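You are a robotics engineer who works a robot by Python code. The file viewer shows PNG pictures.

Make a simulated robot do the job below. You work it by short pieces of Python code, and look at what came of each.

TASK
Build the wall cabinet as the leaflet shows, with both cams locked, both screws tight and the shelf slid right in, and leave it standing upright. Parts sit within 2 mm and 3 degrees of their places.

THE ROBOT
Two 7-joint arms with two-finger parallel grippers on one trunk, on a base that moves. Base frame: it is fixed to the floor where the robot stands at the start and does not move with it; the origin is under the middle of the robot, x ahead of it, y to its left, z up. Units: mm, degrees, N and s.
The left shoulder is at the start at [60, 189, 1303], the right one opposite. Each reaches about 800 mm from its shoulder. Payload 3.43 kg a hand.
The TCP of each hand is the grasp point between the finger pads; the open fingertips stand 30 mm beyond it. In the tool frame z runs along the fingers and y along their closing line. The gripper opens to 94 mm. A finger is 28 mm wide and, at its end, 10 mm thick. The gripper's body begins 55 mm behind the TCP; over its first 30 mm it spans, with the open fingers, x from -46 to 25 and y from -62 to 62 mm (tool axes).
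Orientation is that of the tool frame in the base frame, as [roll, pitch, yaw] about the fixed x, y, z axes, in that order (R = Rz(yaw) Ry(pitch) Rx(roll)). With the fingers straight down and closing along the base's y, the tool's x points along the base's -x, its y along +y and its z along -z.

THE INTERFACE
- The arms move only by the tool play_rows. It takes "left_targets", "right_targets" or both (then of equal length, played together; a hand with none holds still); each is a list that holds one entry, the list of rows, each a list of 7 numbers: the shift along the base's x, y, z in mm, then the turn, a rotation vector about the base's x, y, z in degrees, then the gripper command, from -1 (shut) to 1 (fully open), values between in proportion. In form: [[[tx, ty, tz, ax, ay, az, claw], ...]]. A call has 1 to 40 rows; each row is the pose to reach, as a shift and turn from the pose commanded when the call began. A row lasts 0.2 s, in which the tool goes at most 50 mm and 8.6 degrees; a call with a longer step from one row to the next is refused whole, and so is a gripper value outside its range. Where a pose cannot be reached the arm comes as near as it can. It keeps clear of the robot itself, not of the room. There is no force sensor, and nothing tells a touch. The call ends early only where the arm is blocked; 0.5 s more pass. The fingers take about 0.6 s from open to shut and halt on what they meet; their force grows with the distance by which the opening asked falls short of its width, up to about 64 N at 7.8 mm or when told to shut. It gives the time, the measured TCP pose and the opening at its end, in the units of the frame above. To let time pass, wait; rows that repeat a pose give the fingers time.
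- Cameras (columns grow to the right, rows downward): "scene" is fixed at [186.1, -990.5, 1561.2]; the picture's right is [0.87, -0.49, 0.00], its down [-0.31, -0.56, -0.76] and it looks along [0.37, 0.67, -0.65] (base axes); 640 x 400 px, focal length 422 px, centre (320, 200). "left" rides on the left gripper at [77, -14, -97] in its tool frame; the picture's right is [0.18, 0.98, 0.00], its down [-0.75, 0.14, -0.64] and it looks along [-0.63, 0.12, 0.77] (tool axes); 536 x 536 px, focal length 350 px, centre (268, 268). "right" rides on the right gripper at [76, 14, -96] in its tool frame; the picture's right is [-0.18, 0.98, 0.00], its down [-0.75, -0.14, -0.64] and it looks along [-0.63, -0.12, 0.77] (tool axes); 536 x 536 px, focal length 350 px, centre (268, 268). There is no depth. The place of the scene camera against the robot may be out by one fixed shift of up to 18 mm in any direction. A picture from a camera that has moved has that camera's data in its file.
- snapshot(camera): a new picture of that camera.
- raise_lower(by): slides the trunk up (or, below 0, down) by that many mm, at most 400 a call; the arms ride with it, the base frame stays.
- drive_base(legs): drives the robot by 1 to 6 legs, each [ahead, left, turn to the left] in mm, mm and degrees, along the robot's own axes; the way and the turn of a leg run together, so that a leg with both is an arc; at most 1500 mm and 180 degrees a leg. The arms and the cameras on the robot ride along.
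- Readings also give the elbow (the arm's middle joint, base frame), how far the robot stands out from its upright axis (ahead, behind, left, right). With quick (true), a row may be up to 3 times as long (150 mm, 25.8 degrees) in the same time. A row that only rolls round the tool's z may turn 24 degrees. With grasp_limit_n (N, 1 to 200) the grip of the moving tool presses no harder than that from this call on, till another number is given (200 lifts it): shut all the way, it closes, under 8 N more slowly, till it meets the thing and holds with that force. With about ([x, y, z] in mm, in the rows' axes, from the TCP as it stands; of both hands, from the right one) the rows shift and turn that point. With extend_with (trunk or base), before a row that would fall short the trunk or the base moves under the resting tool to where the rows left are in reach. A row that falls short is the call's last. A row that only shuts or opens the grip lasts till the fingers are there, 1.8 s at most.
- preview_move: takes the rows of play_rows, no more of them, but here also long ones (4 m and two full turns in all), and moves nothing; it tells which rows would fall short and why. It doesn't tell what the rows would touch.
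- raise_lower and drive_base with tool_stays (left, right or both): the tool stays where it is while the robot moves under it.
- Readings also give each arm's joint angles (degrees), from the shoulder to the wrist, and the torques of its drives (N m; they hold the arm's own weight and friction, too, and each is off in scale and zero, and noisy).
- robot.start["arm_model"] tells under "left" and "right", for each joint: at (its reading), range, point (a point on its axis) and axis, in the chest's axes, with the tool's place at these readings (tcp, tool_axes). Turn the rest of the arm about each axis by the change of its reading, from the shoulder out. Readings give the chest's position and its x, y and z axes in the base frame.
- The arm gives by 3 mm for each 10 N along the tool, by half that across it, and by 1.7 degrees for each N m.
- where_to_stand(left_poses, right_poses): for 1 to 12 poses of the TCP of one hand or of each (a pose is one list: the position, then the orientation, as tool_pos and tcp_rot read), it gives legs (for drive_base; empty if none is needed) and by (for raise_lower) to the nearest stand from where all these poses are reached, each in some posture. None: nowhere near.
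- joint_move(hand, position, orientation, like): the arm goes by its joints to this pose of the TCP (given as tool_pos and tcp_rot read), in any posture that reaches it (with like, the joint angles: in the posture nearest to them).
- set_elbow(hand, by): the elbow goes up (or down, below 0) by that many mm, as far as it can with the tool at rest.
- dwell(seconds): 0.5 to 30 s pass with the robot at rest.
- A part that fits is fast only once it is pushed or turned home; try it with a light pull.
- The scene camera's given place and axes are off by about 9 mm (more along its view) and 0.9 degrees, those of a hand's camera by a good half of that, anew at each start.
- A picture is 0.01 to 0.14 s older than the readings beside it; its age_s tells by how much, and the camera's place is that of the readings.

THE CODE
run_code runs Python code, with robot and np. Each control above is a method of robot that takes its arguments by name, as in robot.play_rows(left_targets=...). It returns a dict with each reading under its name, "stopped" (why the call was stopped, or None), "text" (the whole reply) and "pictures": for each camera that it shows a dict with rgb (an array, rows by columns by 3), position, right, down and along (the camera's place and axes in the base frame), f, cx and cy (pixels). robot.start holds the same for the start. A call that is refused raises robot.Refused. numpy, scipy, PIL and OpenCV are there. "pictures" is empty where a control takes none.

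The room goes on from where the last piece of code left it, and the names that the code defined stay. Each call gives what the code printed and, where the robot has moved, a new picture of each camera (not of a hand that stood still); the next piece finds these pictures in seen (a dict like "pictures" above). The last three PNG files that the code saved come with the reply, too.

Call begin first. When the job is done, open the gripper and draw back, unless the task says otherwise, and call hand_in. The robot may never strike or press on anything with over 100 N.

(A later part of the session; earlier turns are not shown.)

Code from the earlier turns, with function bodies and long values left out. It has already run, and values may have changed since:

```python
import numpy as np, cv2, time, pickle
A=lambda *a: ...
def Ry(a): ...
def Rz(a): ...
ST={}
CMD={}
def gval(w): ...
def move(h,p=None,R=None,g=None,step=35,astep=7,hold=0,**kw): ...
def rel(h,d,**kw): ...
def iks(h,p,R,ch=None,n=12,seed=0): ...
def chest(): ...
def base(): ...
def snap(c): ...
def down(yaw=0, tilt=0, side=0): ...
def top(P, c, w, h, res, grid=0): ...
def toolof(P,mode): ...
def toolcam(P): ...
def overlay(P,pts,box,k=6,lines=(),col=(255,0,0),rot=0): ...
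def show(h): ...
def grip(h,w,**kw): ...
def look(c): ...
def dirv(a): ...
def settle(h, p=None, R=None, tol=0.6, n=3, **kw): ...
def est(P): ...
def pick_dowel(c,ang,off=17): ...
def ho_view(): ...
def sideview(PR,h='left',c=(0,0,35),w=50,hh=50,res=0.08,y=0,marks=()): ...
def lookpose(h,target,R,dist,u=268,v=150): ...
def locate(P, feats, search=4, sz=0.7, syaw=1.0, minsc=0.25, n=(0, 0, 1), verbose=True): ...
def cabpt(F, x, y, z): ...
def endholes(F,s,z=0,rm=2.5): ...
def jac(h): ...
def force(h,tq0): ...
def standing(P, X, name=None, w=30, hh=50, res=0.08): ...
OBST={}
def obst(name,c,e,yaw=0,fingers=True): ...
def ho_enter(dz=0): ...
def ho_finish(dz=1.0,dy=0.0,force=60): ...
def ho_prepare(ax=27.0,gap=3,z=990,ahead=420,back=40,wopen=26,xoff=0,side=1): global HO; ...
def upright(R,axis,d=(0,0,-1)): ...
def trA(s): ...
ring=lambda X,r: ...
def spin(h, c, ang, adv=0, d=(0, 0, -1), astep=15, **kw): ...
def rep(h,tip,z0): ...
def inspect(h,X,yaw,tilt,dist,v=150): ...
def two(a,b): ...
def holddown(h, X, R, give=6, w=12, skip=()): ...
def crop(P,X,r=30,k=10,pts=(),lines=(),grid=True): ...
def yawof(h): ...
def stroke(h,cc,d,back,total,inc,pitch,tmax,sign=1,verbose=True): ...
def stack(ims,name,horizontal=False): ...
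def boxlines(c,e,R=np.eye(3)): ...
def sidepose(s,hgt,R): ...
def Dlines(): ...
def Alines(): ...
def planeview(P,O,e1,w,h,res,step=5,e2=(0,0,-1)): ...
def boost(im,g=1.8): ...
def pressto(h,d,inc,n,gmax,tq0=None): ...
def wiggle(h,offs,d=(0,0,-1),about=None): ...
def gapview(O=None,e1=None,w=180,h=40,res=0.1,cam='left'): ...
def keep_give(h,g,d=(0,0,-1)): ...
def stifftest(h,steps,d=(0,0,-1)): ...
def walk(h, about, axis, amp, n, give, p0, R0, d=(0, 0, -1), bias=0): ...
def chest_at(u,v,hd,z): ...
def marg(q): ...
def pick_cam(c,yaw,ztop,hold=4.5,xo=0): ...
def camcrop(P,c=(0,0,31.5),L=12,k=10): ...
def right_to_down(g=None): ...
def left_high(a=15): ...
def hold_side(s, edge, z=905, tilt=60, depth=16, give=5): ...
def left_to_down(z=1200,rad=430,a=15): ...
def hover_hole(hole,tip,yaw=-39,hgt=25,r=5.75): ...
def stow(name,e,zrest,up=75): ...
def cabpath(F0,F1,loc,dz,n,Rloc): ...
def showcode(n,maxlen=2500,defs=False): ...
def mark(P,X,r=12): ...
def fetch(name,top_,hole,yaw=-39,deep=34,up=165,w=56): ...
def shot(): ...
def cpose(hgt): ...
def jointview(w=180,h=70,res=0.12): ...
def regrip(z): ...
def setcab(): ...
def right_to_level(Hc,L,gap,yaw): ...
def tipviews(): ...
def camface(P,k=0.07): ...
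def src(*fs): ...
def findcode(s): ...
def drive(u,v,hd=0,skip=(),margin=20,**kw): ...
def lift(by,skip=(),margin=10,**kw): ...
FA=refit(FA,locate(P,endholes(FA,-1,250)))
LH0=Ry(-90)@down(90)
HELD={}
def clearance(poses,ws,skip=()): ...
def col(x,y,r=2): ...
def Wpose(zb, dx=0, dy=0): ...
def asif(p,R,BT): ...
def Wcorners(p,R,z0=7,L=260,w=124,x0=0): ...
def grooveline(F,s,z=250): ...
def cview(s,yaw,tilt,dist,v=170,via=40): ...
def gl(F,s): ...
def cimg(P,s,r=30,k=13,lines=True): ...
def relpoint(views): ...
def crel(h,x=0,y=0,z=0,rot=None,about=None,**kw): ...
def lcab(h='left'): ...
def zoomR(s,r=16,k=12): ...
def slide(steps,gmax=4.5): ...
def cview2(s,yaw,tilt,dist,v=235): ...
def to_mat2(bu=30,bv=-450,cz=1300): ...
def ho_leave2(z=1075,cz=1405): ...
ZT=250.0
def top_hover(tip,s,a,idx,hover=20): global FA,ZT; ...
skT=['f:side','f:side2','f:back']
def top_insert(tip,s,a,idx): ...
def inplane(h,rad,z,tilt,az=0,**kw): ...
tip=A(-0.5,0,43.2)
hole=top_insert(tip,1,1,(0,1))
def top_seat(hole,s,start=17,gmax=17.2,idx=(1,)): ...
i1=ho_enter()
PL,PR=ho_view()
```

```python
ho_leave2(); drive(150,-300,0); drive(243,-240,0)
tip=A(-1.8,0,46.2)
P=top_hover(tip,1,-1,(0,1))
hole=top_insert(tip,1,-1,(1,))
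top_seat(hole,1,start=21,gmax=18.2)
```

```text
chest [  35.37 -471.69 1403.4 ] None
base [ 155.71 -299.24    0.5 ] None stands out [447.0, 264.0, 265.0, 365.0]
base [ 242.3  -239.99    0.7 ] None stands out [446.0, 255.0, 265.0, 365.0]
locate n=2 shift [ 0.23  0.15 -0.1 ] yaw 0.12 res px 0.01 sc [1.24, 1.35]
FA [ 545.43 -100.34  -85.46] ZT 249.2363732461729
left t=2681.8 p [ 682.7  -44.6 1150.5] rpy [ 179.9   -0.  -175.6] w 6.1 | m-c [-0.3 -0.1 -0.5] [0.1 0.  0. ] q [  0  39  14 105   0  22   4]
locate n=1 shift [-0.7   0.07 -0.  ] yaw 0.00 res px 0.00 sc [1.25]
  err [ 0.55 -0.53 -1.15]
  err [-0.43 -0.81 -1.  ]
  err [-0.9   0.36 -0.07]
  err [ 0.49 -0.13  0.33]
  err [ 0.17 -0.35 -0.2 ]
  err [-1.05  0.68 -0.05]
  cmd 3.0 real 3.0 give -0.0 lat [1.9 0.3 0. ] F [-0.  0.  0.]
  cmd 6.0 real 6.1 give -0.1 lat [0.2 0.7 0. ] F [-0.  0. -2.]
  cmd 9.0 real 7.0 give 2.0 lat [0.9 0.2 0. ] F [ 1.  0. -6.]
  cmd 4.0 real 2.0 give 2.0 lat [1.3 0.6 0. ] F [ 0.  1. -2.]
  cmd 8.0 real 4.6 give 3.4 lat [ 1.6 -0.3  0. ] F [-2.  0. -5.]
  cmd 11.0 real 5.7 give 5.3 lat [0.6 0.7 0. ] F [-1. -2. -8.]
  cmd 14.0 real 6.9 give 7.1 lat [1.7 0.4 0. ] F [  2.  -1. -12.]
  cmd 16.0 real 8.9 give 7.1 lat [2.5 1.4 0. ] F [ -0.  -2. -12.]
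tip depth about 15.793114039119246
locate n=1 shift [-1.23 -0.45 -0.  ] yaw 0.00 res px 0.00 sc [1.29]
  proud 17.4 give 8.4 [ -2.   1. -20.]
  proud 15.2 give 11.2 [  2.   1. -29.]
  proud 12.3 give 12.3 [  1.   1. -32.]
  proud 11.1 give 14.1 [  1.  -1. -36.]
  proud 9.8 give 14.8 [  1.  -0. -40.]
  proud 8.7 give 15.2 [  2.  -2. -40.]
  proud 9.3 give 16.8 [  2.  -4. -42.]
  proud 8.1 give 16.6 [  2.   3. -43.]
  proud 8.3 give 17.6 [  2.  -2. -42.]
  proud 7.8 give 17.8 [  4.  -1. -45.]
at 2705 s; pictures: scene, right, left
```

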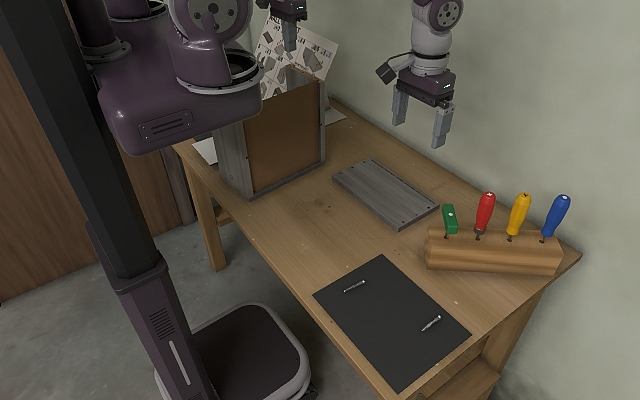

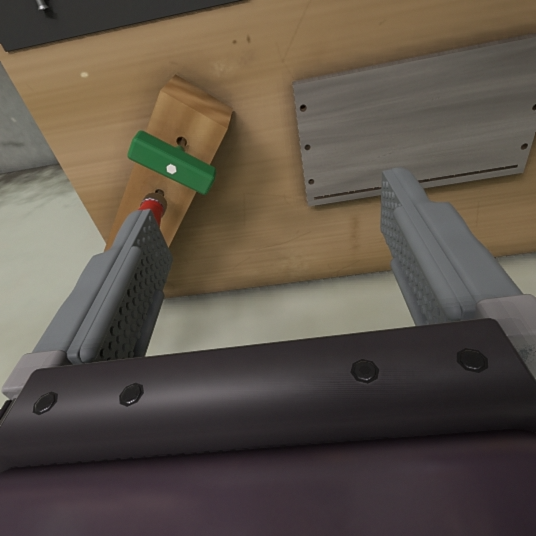

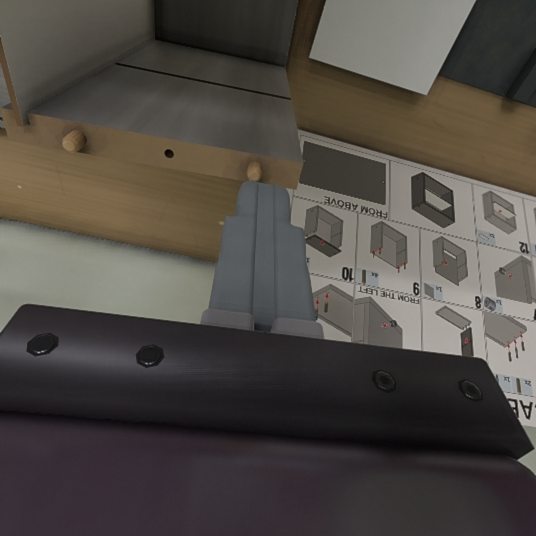

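```python
obst('dw4',cabpt(FA,-45,127,255),(4,4,6),FA[2]); skT=['f:side','f:side2','f:back','f:dw1','f:dw2','f:dw3','f:dw4']
P=est(look('left')); T=locate(P,endholes(FA,1,ZT)[1:2],search=7,syaw=0.1,sz=0.3); d=T(cabpt(FA,0,127,ZT))-cabpt(FA,0,127,ZT); FA=FA+A(d[0],d[1],0); setcab()
drive(246,-320,0)
hole=cabpt(FA,45,127,ZT)
top_seat(hole,1,start=17,gmax=19)
X=cabpt(FA,0,127,255); R=down(4,35); p=lookpose('left',X,R,210,v=150); print(p)
```

```text
locate n=1 shift [-0.63 -2.59  0.  ] yaw 0.00 res px 0.00 sc [1.23]
base [ 241.83 -319.74    0.2 ] None stands out [473.0, 258.0, 266.0, 364.0]
locate n=1 shift [ 0.03 -0.73 -0.  ] yaw 0.00 res px 0.00 sc [1.19]
  proud 10.1 give 1.1 [ 0.  2. -2.]
  proud 9.6 give 5.6 [  1.  -1. -14.]
  proud 9.4 give 9.4 [  2.  -3. -21.]
  proud 9.4 give 12.4 [  3.  -2. -29.]
  proud 9.2 give 14.2 [  2.  -3. -32.]
  proud 8.9 give 15.4 [  2.  -4. -37.]
  proud 9.2 give 16.7 [  1.  -1. -37.]
  proud 8.1 give 16.6 [  0.  -1. -40.]
  proud 8.0 give 17.3 [  0.  -1. -43.]
  proud 6.9 give 16.9 [ -1.  -1. -43.]
[ 620.06  -99.2  1169.56]
at 2717 s; pictures: scene, right, left
```

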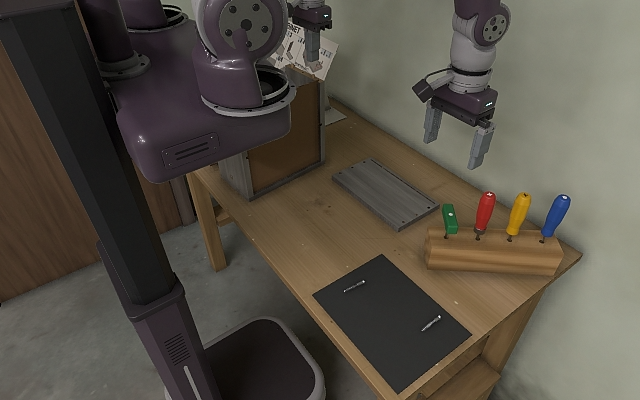

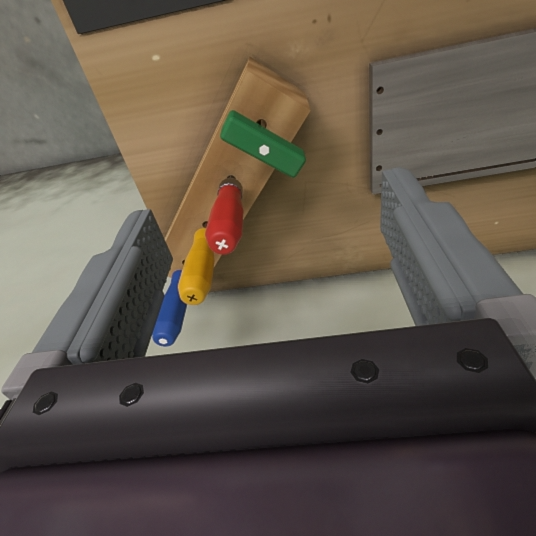

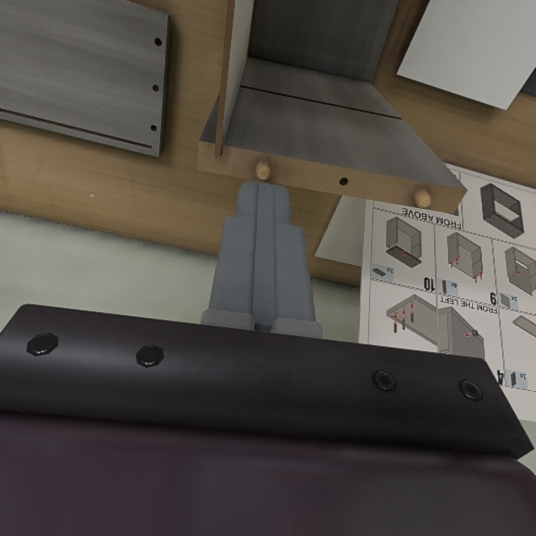

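```python
rel('left',[0,0,50],quiet=True); drive(100,-290,0)
inplane('left',430,1210,0); inplane('left',450,1200,40)
R=down(0,42); p=lookpose('left',X,R,205,v=150); print(p)
Pd=est(settle('left',p,R,n=1)); show('left')
stack([boost(standing(Pd,cabpt(FA,45*a,127,ZT),w=30,hh=26,res=0.035)) for a in (-1,1)],'a.png',True)
```

```text
base [ 107.3  -288.98   -0.5 ] None stands out [473.0, 260.0, 266.0, 365.0]
left t=2720.7 p [ 599.9 -102.7 1209. ] rpy [-179.9   -0.2  179.5] w 0.1 | m-c [ 0.3  0.4 -0.3] [-0.   0.1  0. ] q [ 0 38 10 94  0 38  0]
left t=2722.5 p [ 621.3 -104.9 1200.2] rpy [-180.    39.9  179.6] w 0.1 | m-c [ 0.7 -0.1  0.1] [0. 0. 0.] q [  0  27  26 112   0 -26   0]
[ 614.98  -95.3  1160.43]
left t=2723.3 p [ 616.4  -95.  1158.7] rpy [ 180.    42.3 -180. ] w 0.1 | m-c [ 0.5  0.1 -0.6] [ 0.  -0.1  0. ] q [  1  33  30 110  -1 -36   0]
at 2723 s; pictures: scene, right, left, a.png
```

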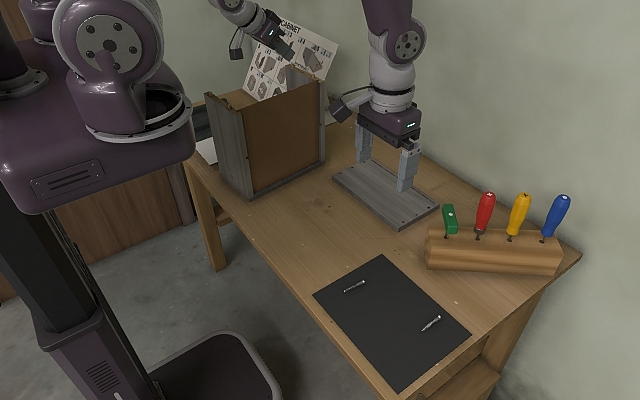

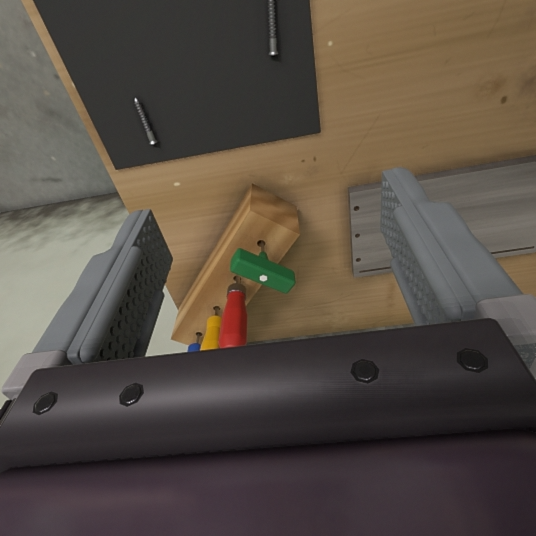

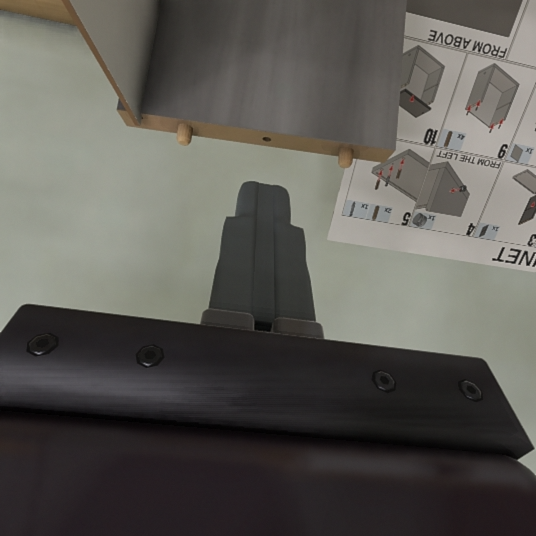

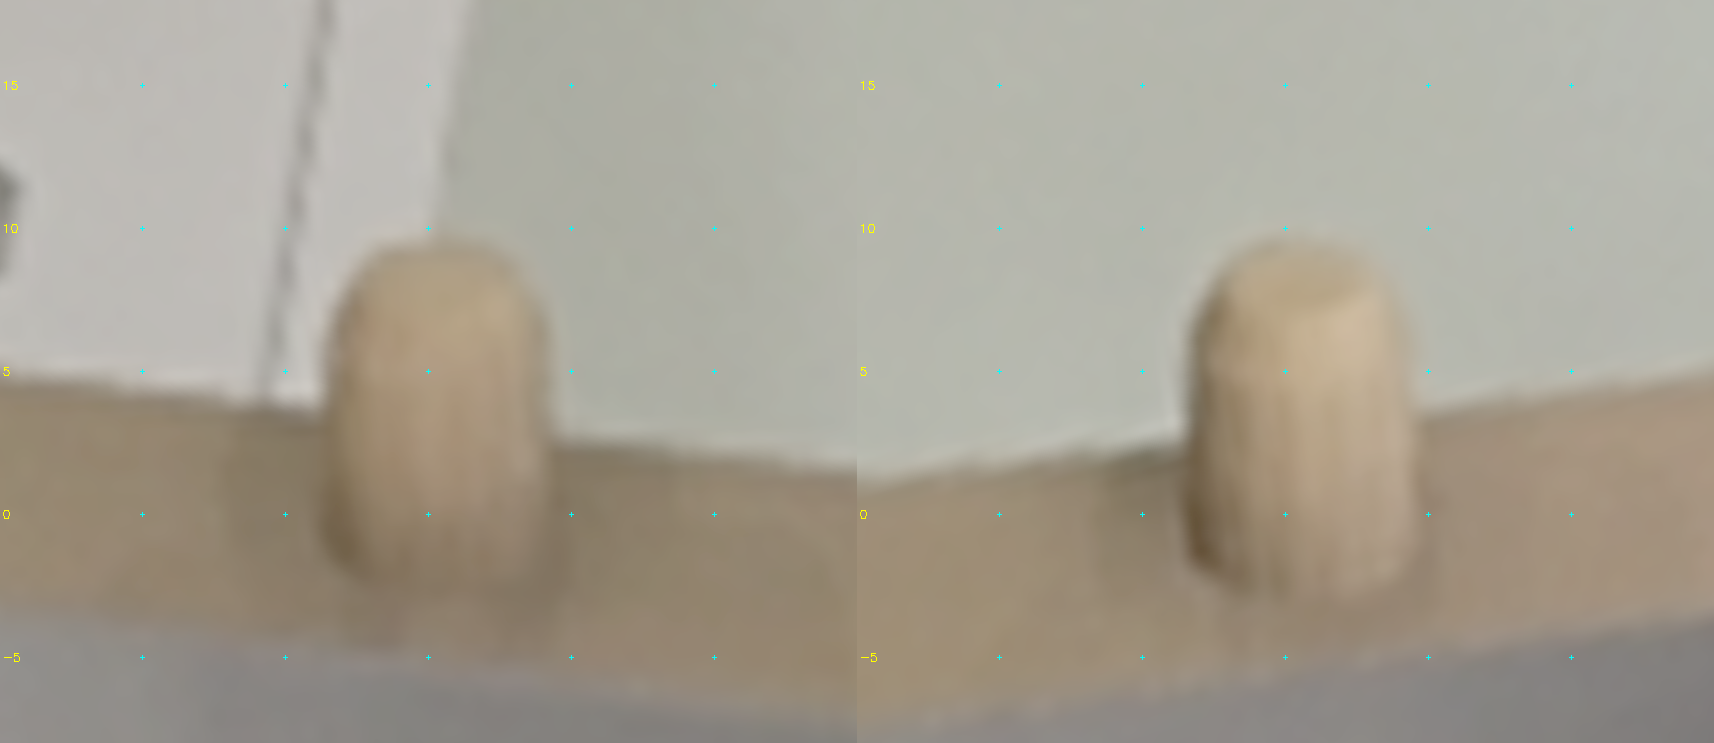

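```python
inplane('left',450,1210,40); inplane('left',400,1260,0)
move('right',A(560,-560,1150),down(0),quiet=True)
drive(190,-215,0)
lift(1300-chest()[0][2])
move('right',A(720,-385,1040),down(0),quiet=True); PB=est(settle('right',n=1)); show('right'); show('left')
stack([top(PB,A(730,-380,835.8),320,200,0.2,20)],'a.png')
```

```text
left t=2724.8 p [ 618.1 -105.5 1210.8] rpy [180.   40.  179.4] w 0.1 | m-c [-0.4 -0.4  0.3] [-0.  0. -0.] q [  0  25  26 113   0 -25   0]
left t=2726.5 p [ 568.4 -105.  1260.2] rpy [179.9   0.  179.7] w 0.1 | m-c [-0.2 -0.3  0.1] [ 0.  -0.   0.1] q [  0  28  11 102   0  39   0]
base [ 183.12 -213.47    0.  ] None stands out [508.0, 258.0, 266.0, 331.0]
chest [ 187.57 -213.32 1302.7 ] None
right t=2732.9 p [ 719.9 -382.7 1040.5] rpy [-179.8    0.2 -179.8] w 94.0 | m-c [0.2 0.4 0. ] [-0. -0.  0.] q [-2 47 20 74  0 38  2]
left t=2732.9 p [ 648.2  -27.6 1152.5] rpy [179.9   0.  179.6] w 0.1 | m-c [0. 0. 0.] [0. 0. 0.] q [  0  28  11 102   0  39   0]
at 2733 s; pictures: scene, right, left, a.png
```

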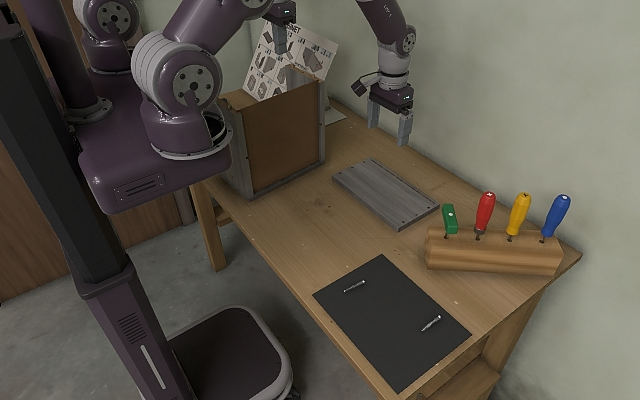

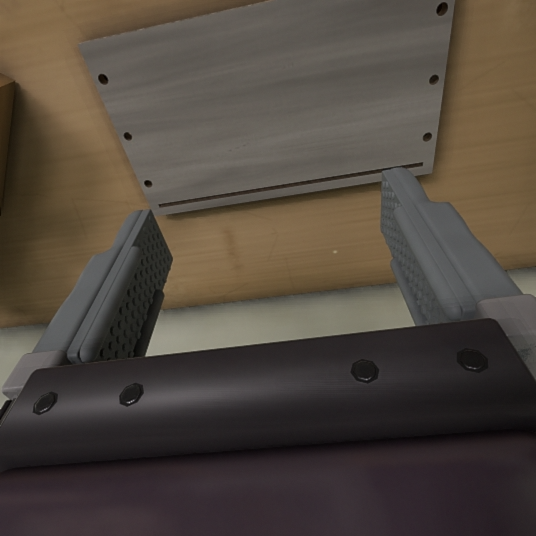

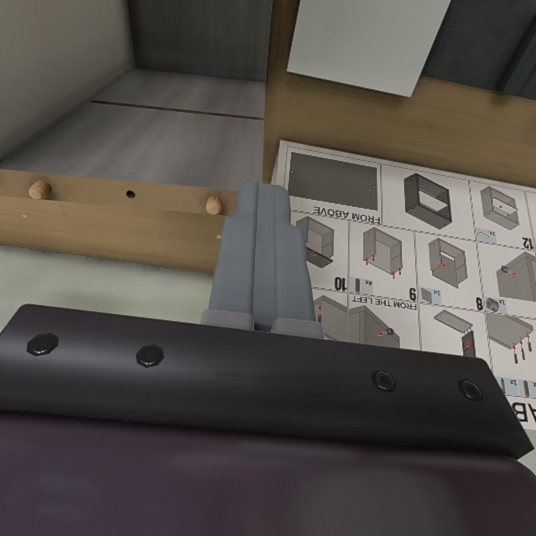

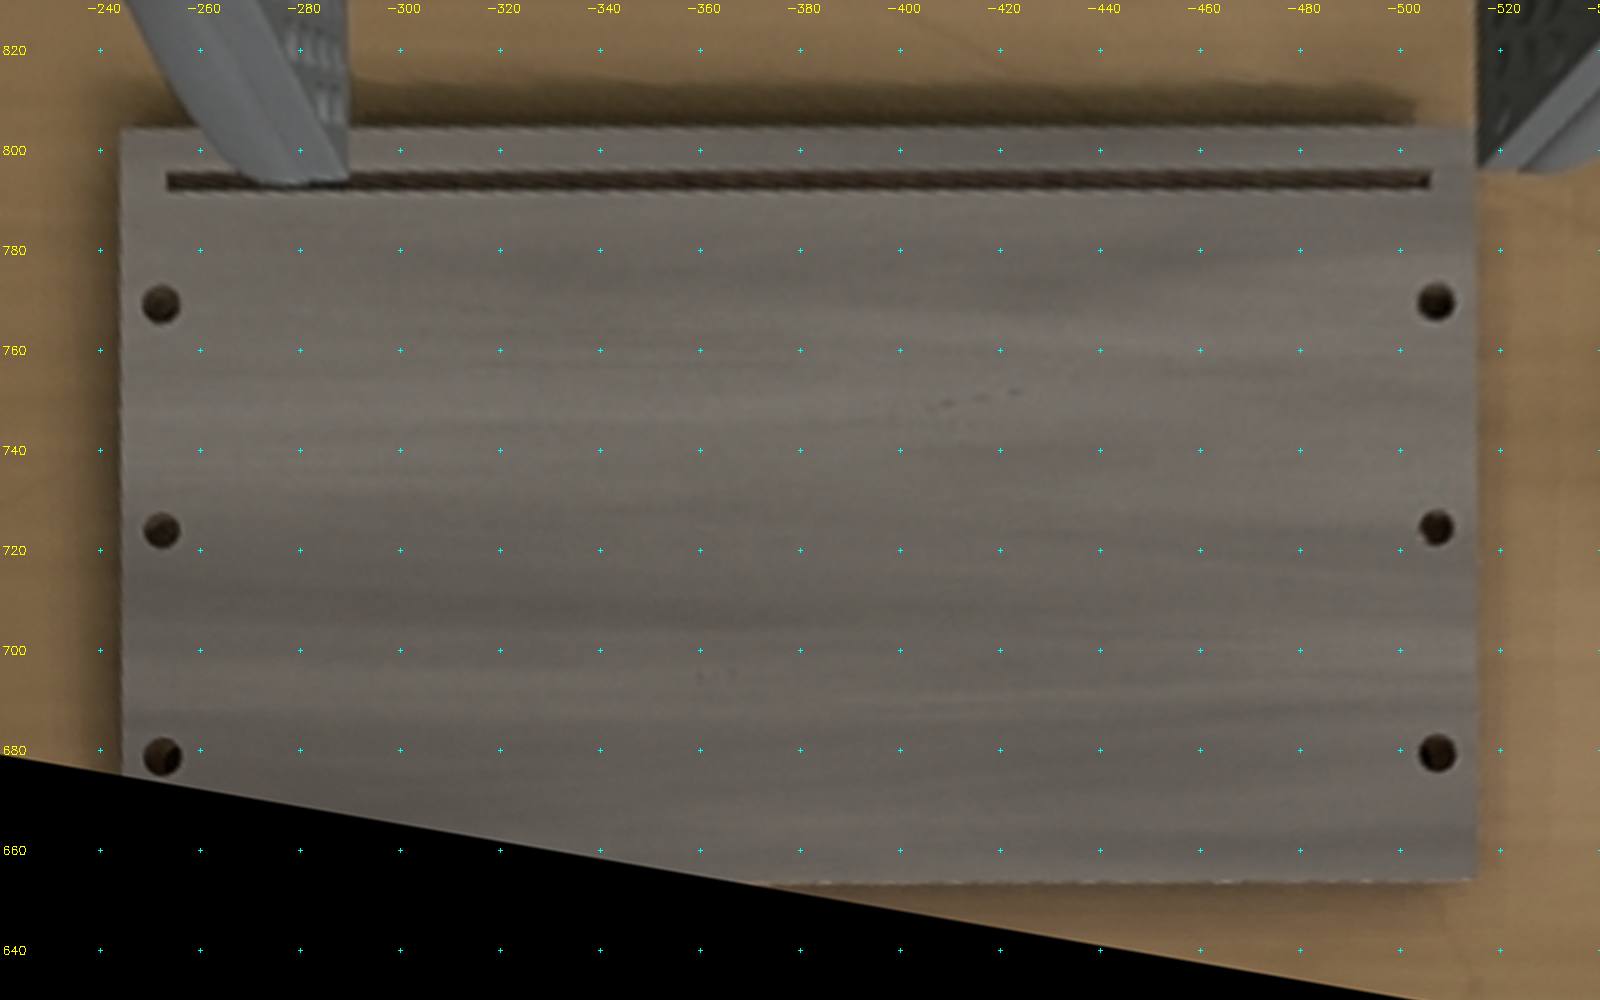

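```python
OBST.pop('B'); grip('right',80)
move('right',A(826,-380,900),down(0),quiet=True); settle('right',A(826,-380,854.5),step=10); show('right')
move('right',A(660,-380,854.5),step=10,tol=10,free=False,quiet=True); rel('right',[5,0,0],quiet=True); rel('right',[0,0,40],quiet=True); show('right')
drive(20,-200,0)
move('right',A(666,-380,894),quiet=True); settle('right',A(666,-380,854.5),step=10); show('right')
move('right',A(500,-380,854.5),step=10,tol=10,free=False,quiet=True); rel('right',[5,0,0],quiet=True); rel('right',[0,0,150],quiet=True)
PB=est(settle('right',A(410,-380,1070),n=1)); show('right')
stack([top(PB,A(410,-380,835.8),360,200,0.22,20)],'a.png')
```

```text
PREVIEW right hand would fall short: row 6 (row 6: joint 6 at its end (1 is at the shoulder); short by 31.0 mm and 0.0 degrees; no clear posture reaches the last pose from here; it does with the base 100.0 mm ahead and 0.0 to the left; it does with the tool turned by [4.0, -30.0, 0.0] degrees about the base axes; with extend_with the robot looks for a place from which the rows are in reach)
Traceback (most recent call last):
  File "code284", line 2, in <module>
    move('right',A(826,-380,900),down(0),quiet=True); settle('right',A(826,-380,854.5),step=10); show('right')
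    ~~~~^^^^^^^^^^^^^^^^^^^^^^^^^^^^^^^^^^^^^^^^^^^^
Stop: preview
at 2734 s; pictures: scene, right
```

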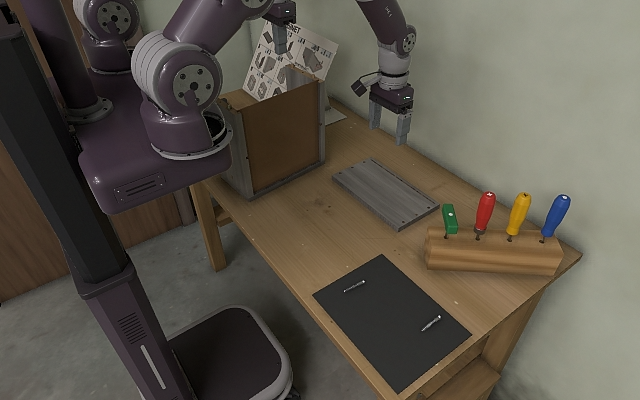

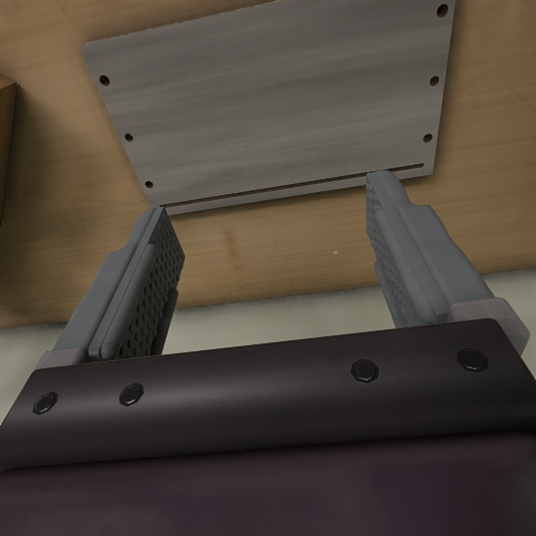

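```python
drive(215,-215,0)
Rp=down(0,12)
move('right',A(822,-380,900),Rp,quiet=True); settle('right',A(822,-380,856.5),step=10); show('right')
move('right',A(760,-380,856.5),step=10,tol=10,free=False,quiet=True)
move('right',A(660,-380,854.5),down(0),step=10,tol=10,free=False,quiet=True); rel('right',[5,0,0],quiet=True); rel('right',[0,0,40],quiet=True); show('right')
drive(20,-200,0)
move('right',A(668,-380,894),quiet=True) if False else None
print(CMD['right'][0])
```

```text
base [ 218.58 -212.75   -0.1 ] None stands out [581.0, 264.0, 266.0, 261.0]
right t=2738.9 p [ 823.  -379.3  857. ] rpy [-179.8   12.1 -179.9] w 80.1 | m-c [0.6 0.4 0.3] [ 0.  -0.1  0. ] q [-3 86 14 43 -2 25  4]
right t=2744.9 p [ 664.3 -380.6  895.1] rpy [179.9   0.  179.9] w 80.1 | m-c [-0.1 -0.3  0.2] [ 0. -0. -0.] q [-3 56 33 78  0 13  3]
base [  20.39 -199.55   -0.2 ] None stands out [509.0, 264.0, 265.0, 261.0]
[ 464.75 -369.07  895.5 ]
at 2747 s; pictures: scene, right, left
```

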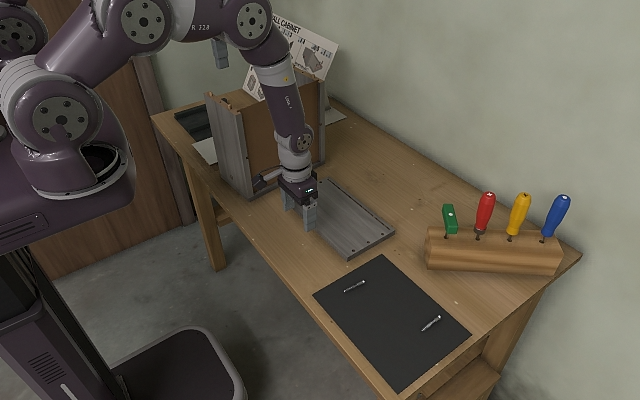

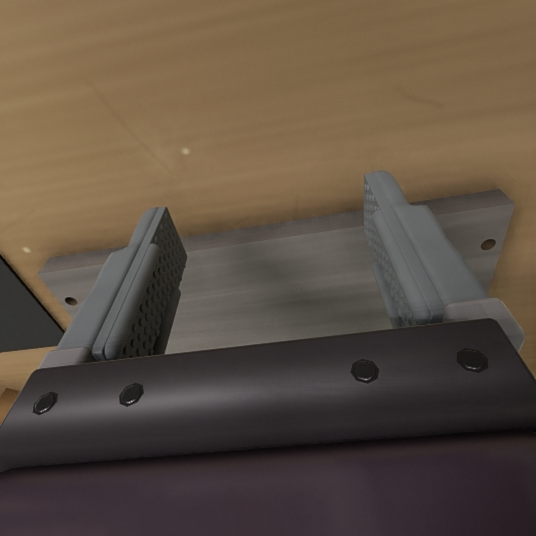

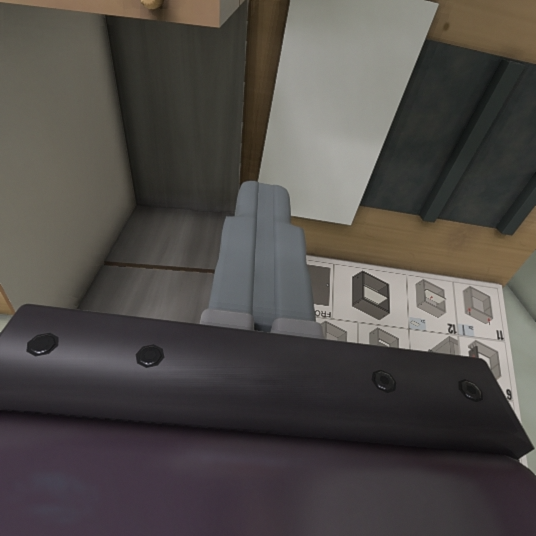

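```python
drive(75,-200,0)
move('right',A(664,-381,900),Rp,quiet=True); settle('right',A(664,-381,856.5),step=10); show('right')
move('right',A(600,-381,856.5),step=10,tol=10,free=False,quiet=True)
move('right',A(490,-381,854.5),down(0),step=10,tol=10,free=False,quiet=True); rel('right',[5,0,0],quiet=True); rel('right',[0,0,100],quiet=True); show('right')
drive(-20,-200,0)
PB=est(settle('right',A(385,-380,1050),n=1)); show('right')
stack([top(PB,A(400,-380,835.8),360,200,0.22,20)],'a.png')
```

```text
base [  72.59 -203.63   -0.1 ] None stands out [508.0, 260.0, 265.0, 261.0]
right t=2752.0 p [ 664.4 -381.   856.1] rpy [179.9  12.1 179.8] w 80.1 | m-c [ 0.2  0.  -0.2] [ 0.1 -0.2 -0.1] q [-1 82 18 47  0 21  2]
right t=2758.5 p [ 497.3 -380.6  953.8] rpy [ 180.     0.1 -179.8] w 80.1 | m-c [ 0.9 -0.  -0.2] [ 0. -0.  0.] q [-2 43 35 90  0 12  1]
base [ -17.08 -196.19   -0.3 ] None stands out [509.0, 250.0, 266.0, 262.0]
right t=2761.3 p [ 385.  -380.6 1050. ] rpy [ 180.     0.2 -179.8] w 80.1 | m-c [-0.  -0.2 -0. ] [ 0.  -0.1 -0. ] q [ -1  25  33 103   0  19   0]
at 2761 s; pictures: scene, right, left, a.png
```

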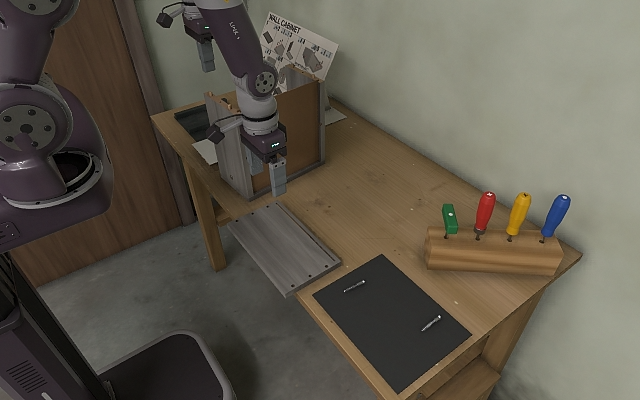

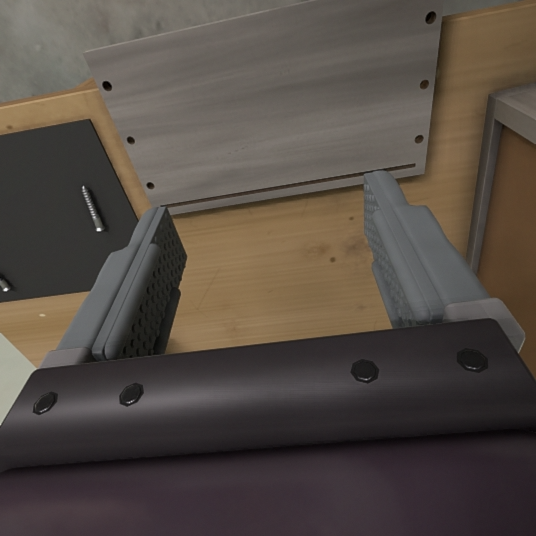

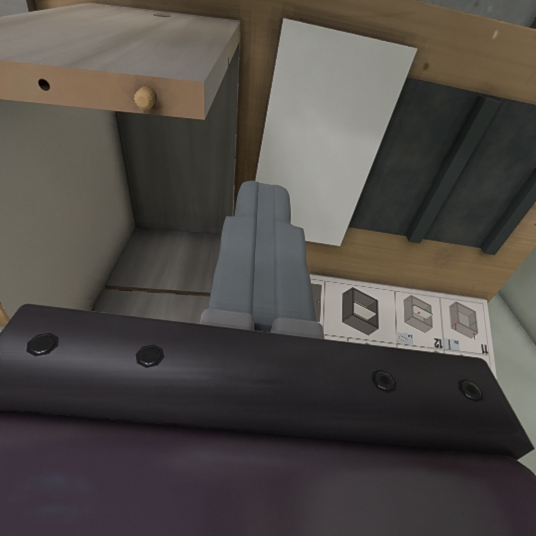

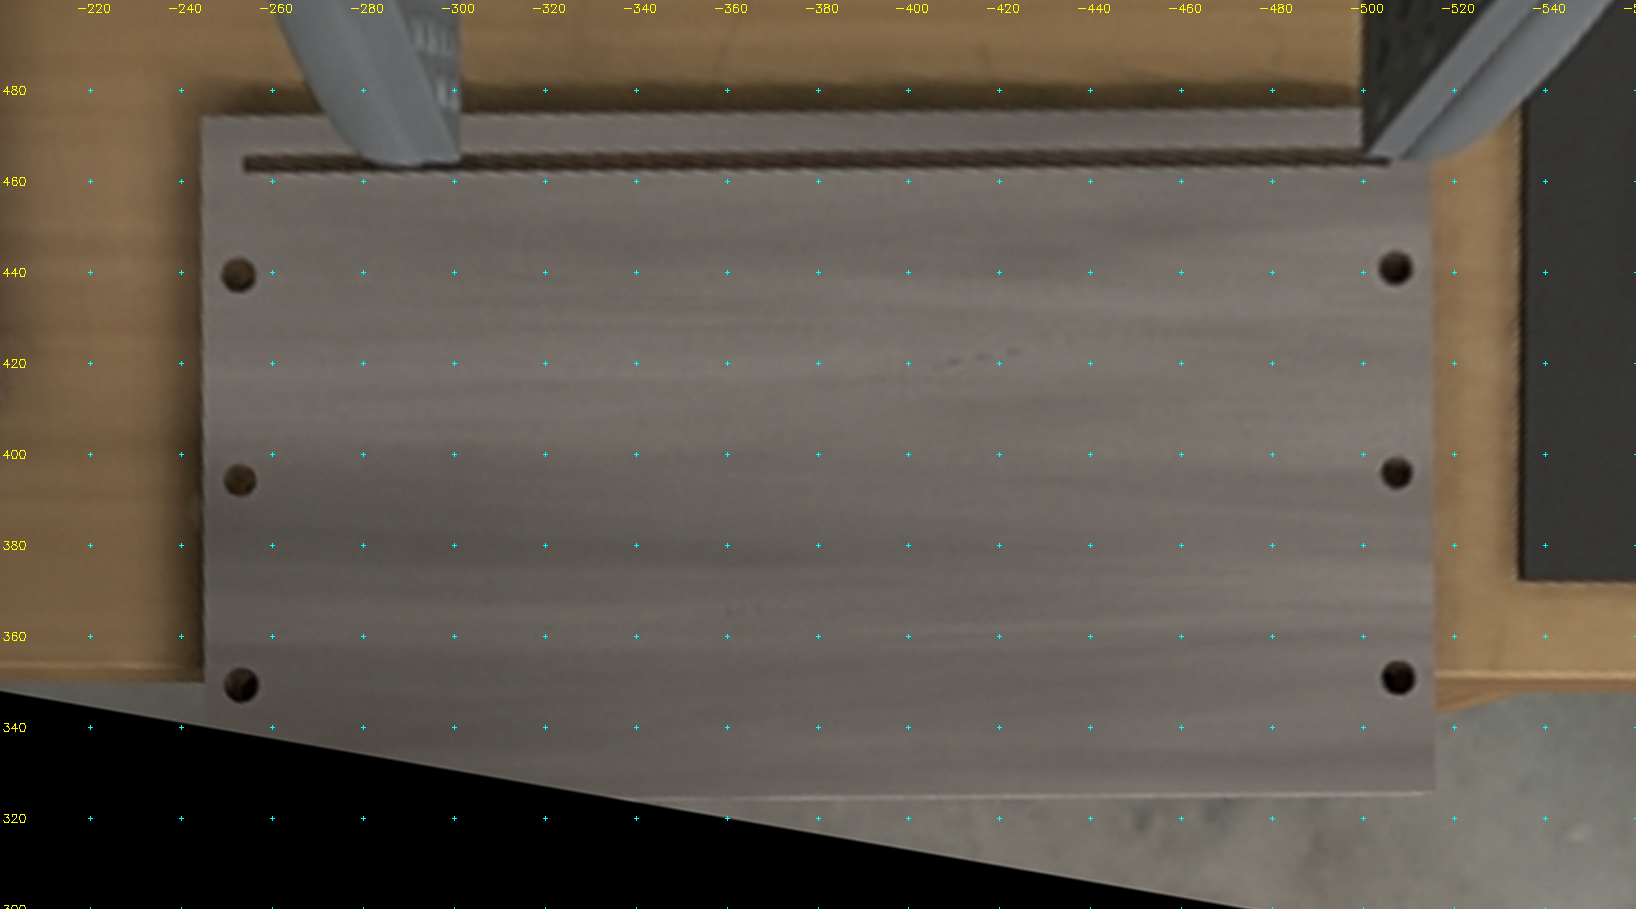

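```python
move('right',A(496,-381,900),down(0),quiet=True); settle('right',A(496,-381,854.5),step=10)
move('right',A(463,-381,854.5),step=6,tol=10,free=False,quiet=True); rel('right',[5,0,0],quiet=True); rel('right',[0,0,100],quiet=True)
PB=est(settle('right',A(350,-380,1050),n=1)); show('right')
hs=[(A(368+45*a,-380+127*s,835.8),4 if a else 3.5) for a in (-1,0,1) for s in (1,-1)]
T=locate(PB,hs,sz=1.0); FB=A(*T(A(368,-380,835.8))[:2],0); e=T(A(468,-380,835.8))-T(A(368,-380,835.8)); FB[2]=np.degrees(np.arctan2(e[1],e[0])); print('B',FB)
obst('B',A(FB[0]+5,FB[1],827.8),(75,135,8),FB[2])
for roll in (90,-90):
    Rb=Rz(FA[2])@Ry(-90)@down(roll); pb=cabpt(FA,-50,0,275)
    for bt in ((60,-150,-15),(100,-150,-10),(60,-60,-20),(0,0,-20)):
        sol=iks('left',pb,Rb,ch=chest_at(*bt,1380),n=10)
        print(roll,bt,[np.round(s).astype(int).tolist() for s in sol[:3]])
```

```text
right t=2768.9 p [ 349.  -379.8 1050.3] rpy [ 179.9    0.3 -179.9] w 80.1 | m-c [-0.4  0.1  0.1] [ 0. -0.  0.] q [ -1  20  37 109   0  14   0]
locate n=6 shift [1.71 1.35 0.2 ] yaw 0.22 res px 0.36 sc [0.94, 0.89, 0.73, 0.82, 0.58, 0.66]
B [ 369.71 -378.65    0.22]
90 (60, -150, -15) [[36, 66, 40, 62, -106, -93, 102]]
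90 (100, -150, -10) [[31, 62, 44, 66, -106, -92, 97]]
90 (60, -60, -20) [[29, 60, 49, 64, -95, -90, 97]]
90 (0, 0, -20) [[19, 67, 42, 53, -85, -88, 108]]
-90 (60, -150, -15) [[36, 68, 35, 67, -106, -93, -80]]
-90 (100, -150, -10) [[31, 65, 38, 72, -106, -91, -85]]
-90 (60, -60, -20) [[29, 64, 39, 72, -95, -90, -86]]
-90 (0, 0, -20) [[19, 71, 32, 63, -85, -89, -75]]
at 2769 s; pictures: scene, right
```

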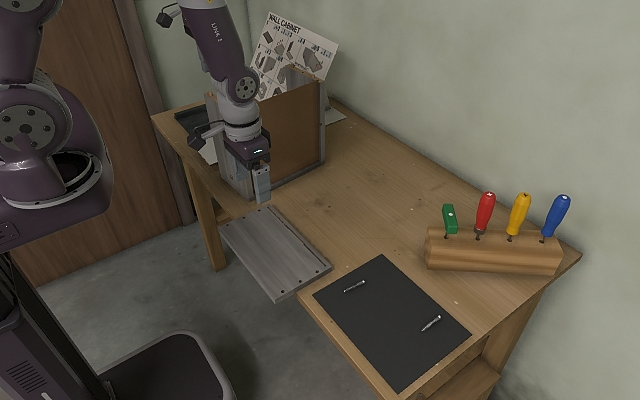

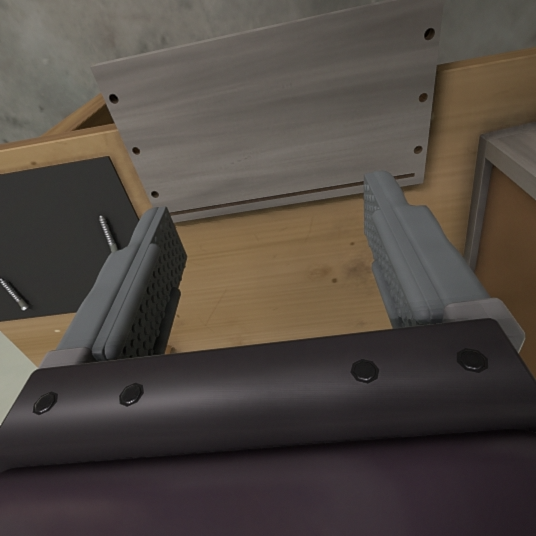

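```python
b=base(); move('right',A(b[0]+380,b[1]-260,1090),down(0),quiet=True)
drive(-270,-200,0); drive(-270,-490,0)
inplane('left',400,1060,0); lift(1240-chest()[0][2]); inplane('left',430,940,50); inplane('left',450,900,90)
RB=Rz(FB[2])@LH0; Bf=A(FB[0],FB[1],827.9)-dirv(FB[2])*70; pgB=Bf+dirv(FB[2])*19
move('left',A(240,-340,880),RB,g=gval(44),quiet=True); Pg0=est(settle('left',Bf-dirv(FB[2])*45,RB)); show('left')
stack([boost(planeview(Pg0,Bf,A(0,-1,0),120,60,0.08))],'a.png')
```

```text
base [-275.86 -202.66    0.  ] None stands out [509.0, 264.0, 265.0, 314.0]
base [-269.16 -491.1     0.2 ] None stands out [508.0, 264.0, 261.0, 315.0]
left t=2776.1 p [ 192.1 -298.7 1059.7] rpy [180.   -0.2 180. ] w 0.1 | m-c [ 0.5  0.5 -0.1] [-0.   0.1 -0.1] q [ 0 38 16 99  0 27  0]
chest [-267.2  -491.54 1240.  ] None
left t=2780.3 p [ 219.8 -301.   939.2] rpy [-180.    50.1 -179.6] w 0.1 | m-c [-0.1 -0.2 -0.2] [ 0.  -0.   0.1] q [  0  40  41 105   0 -56   0]
left t=2782.0 p [ 242.6 -299.7  899.5] rpy [-25.6  89.6 -25.8] w 0.1 | m-c [ 0.7  0.2 -0.1] [-0.1 -0.1 -0.1] q [   0   72   49   72   -1 -103    0]
left t=2785.9 p [ 254.7 -379.3  828.1] rpy [-89.5   0.2 -89.7] w 43.9 | m-c [-0.  -0.1  0.1] [ 0.1 -0.2  0. ] q [-17  91  42  52  17 -94  91]
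at 2786 s; pictures: scene, right, left, a.png
```

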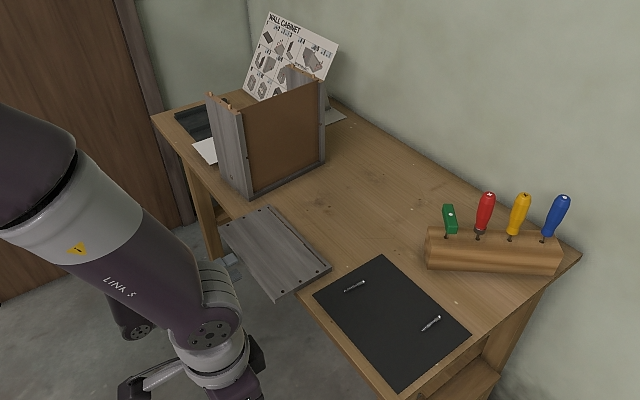

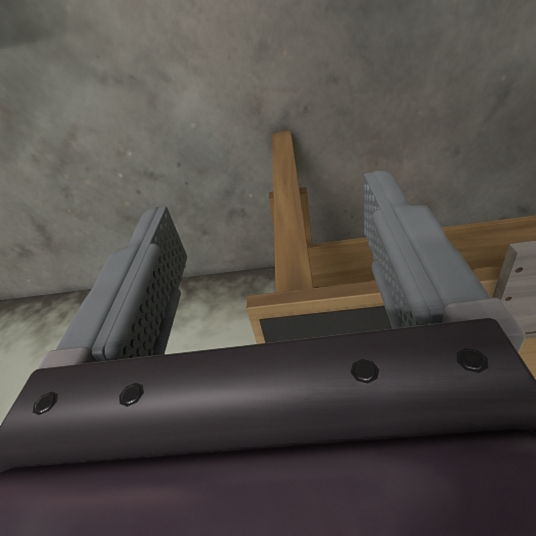

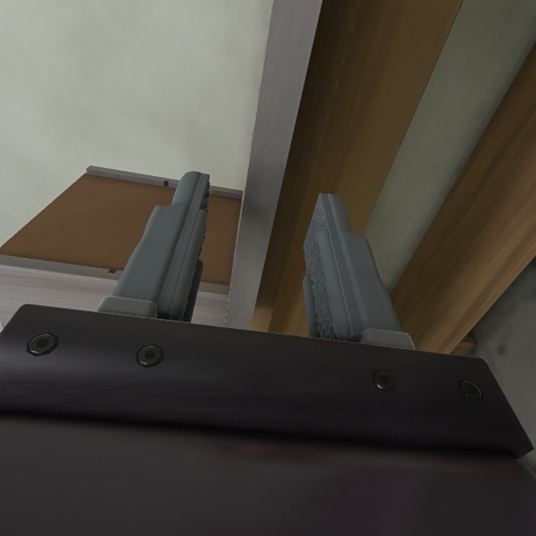

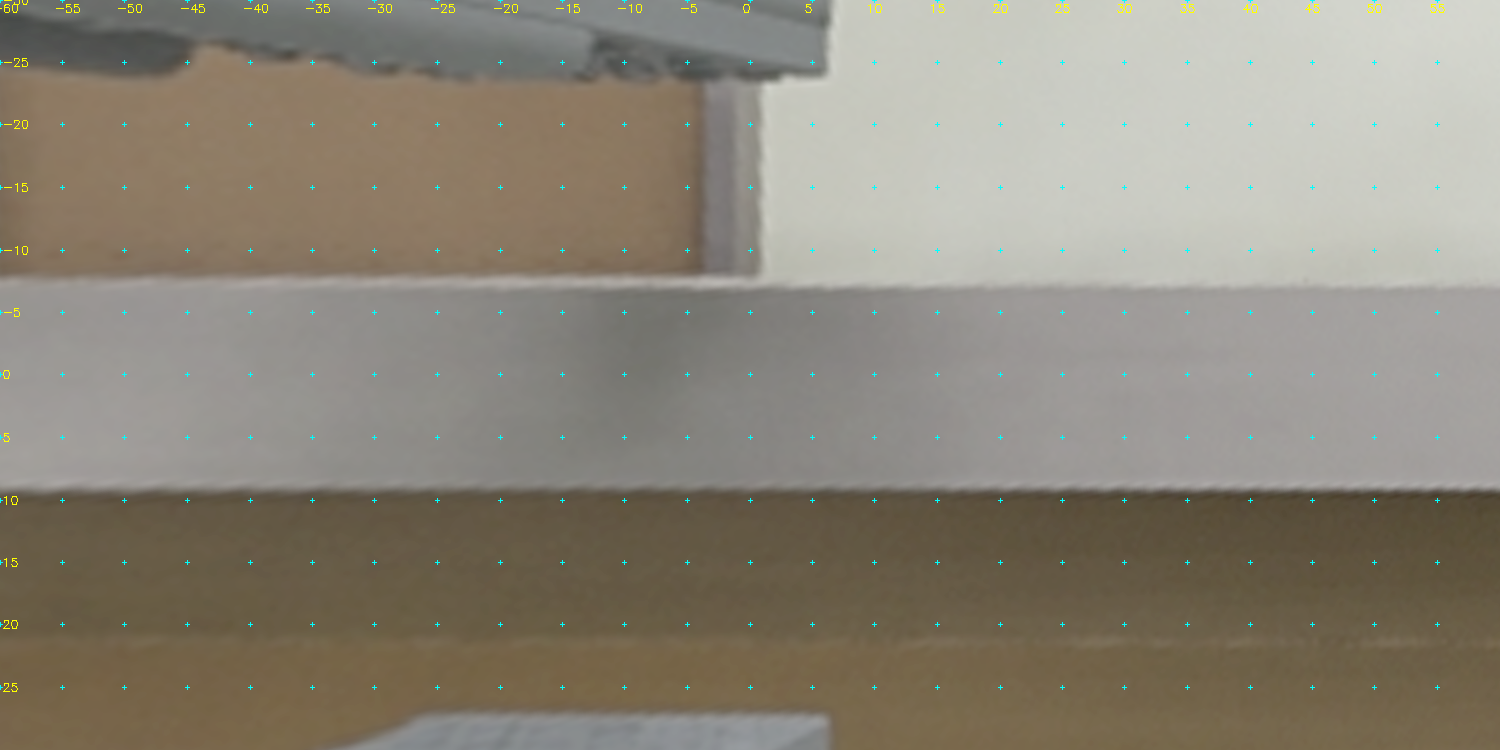

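```python
pgB[2]=827.3; skB=['f:B']
move('left',pgB-dirv(FB[2])*7,RB,step=12,quiet=True,skip=skB); Pg0=est(settle('left',pgB,RB,step=5,skip=skB))
print(grip('left',0,grasp_limit_n=200,skip=skB)); Pg1=est(look('left')); show('left'); OBST.pop('B')
p,R=Pg0['est']; Bloc=R.T@(A(FB[0],FB[1],827.0)-p); print('B origin in tool',Bloc)
rel('left',[0,0,30],step=6,free=False,quiet=True); HELD['left']=(Bloc+A(0,0,5),A(135,8,75))
rel('left',[0,0,60],step=15,quiet=True); Pg2=est(look('left')); show('left')
stack([overlay(toolcam(P),[],(180,0,330,330),4,boxlines(Bloc+A(0,0,5),(135,8,75))) for P in (Pg0,Pg1,Pg2)],'a.png',True)
```

```text
20.1
left t=2789.2 p [ 318.9 -378.4  828.3] rpy [-89.9   0.  -89.8] w 20.1 | m-c [-0.3  0.6  0.9] [ 0.  -0.1 -0. ] q [-14  96  33  44  14 -83  88]
B origin in tool [-0.73 -0.12 51.66]
left t=2791.9 p [ 318.2 -378.   917.8] rpy [-89.8  -0.2 -89.8] w 20.3 | m-c [-0.4  0.4  0.1] [-0.1 -0.1 -0. ] q [-14  71  43  63  14 -87  90]
at 2792 s; pictures: scene, left, a.png
```

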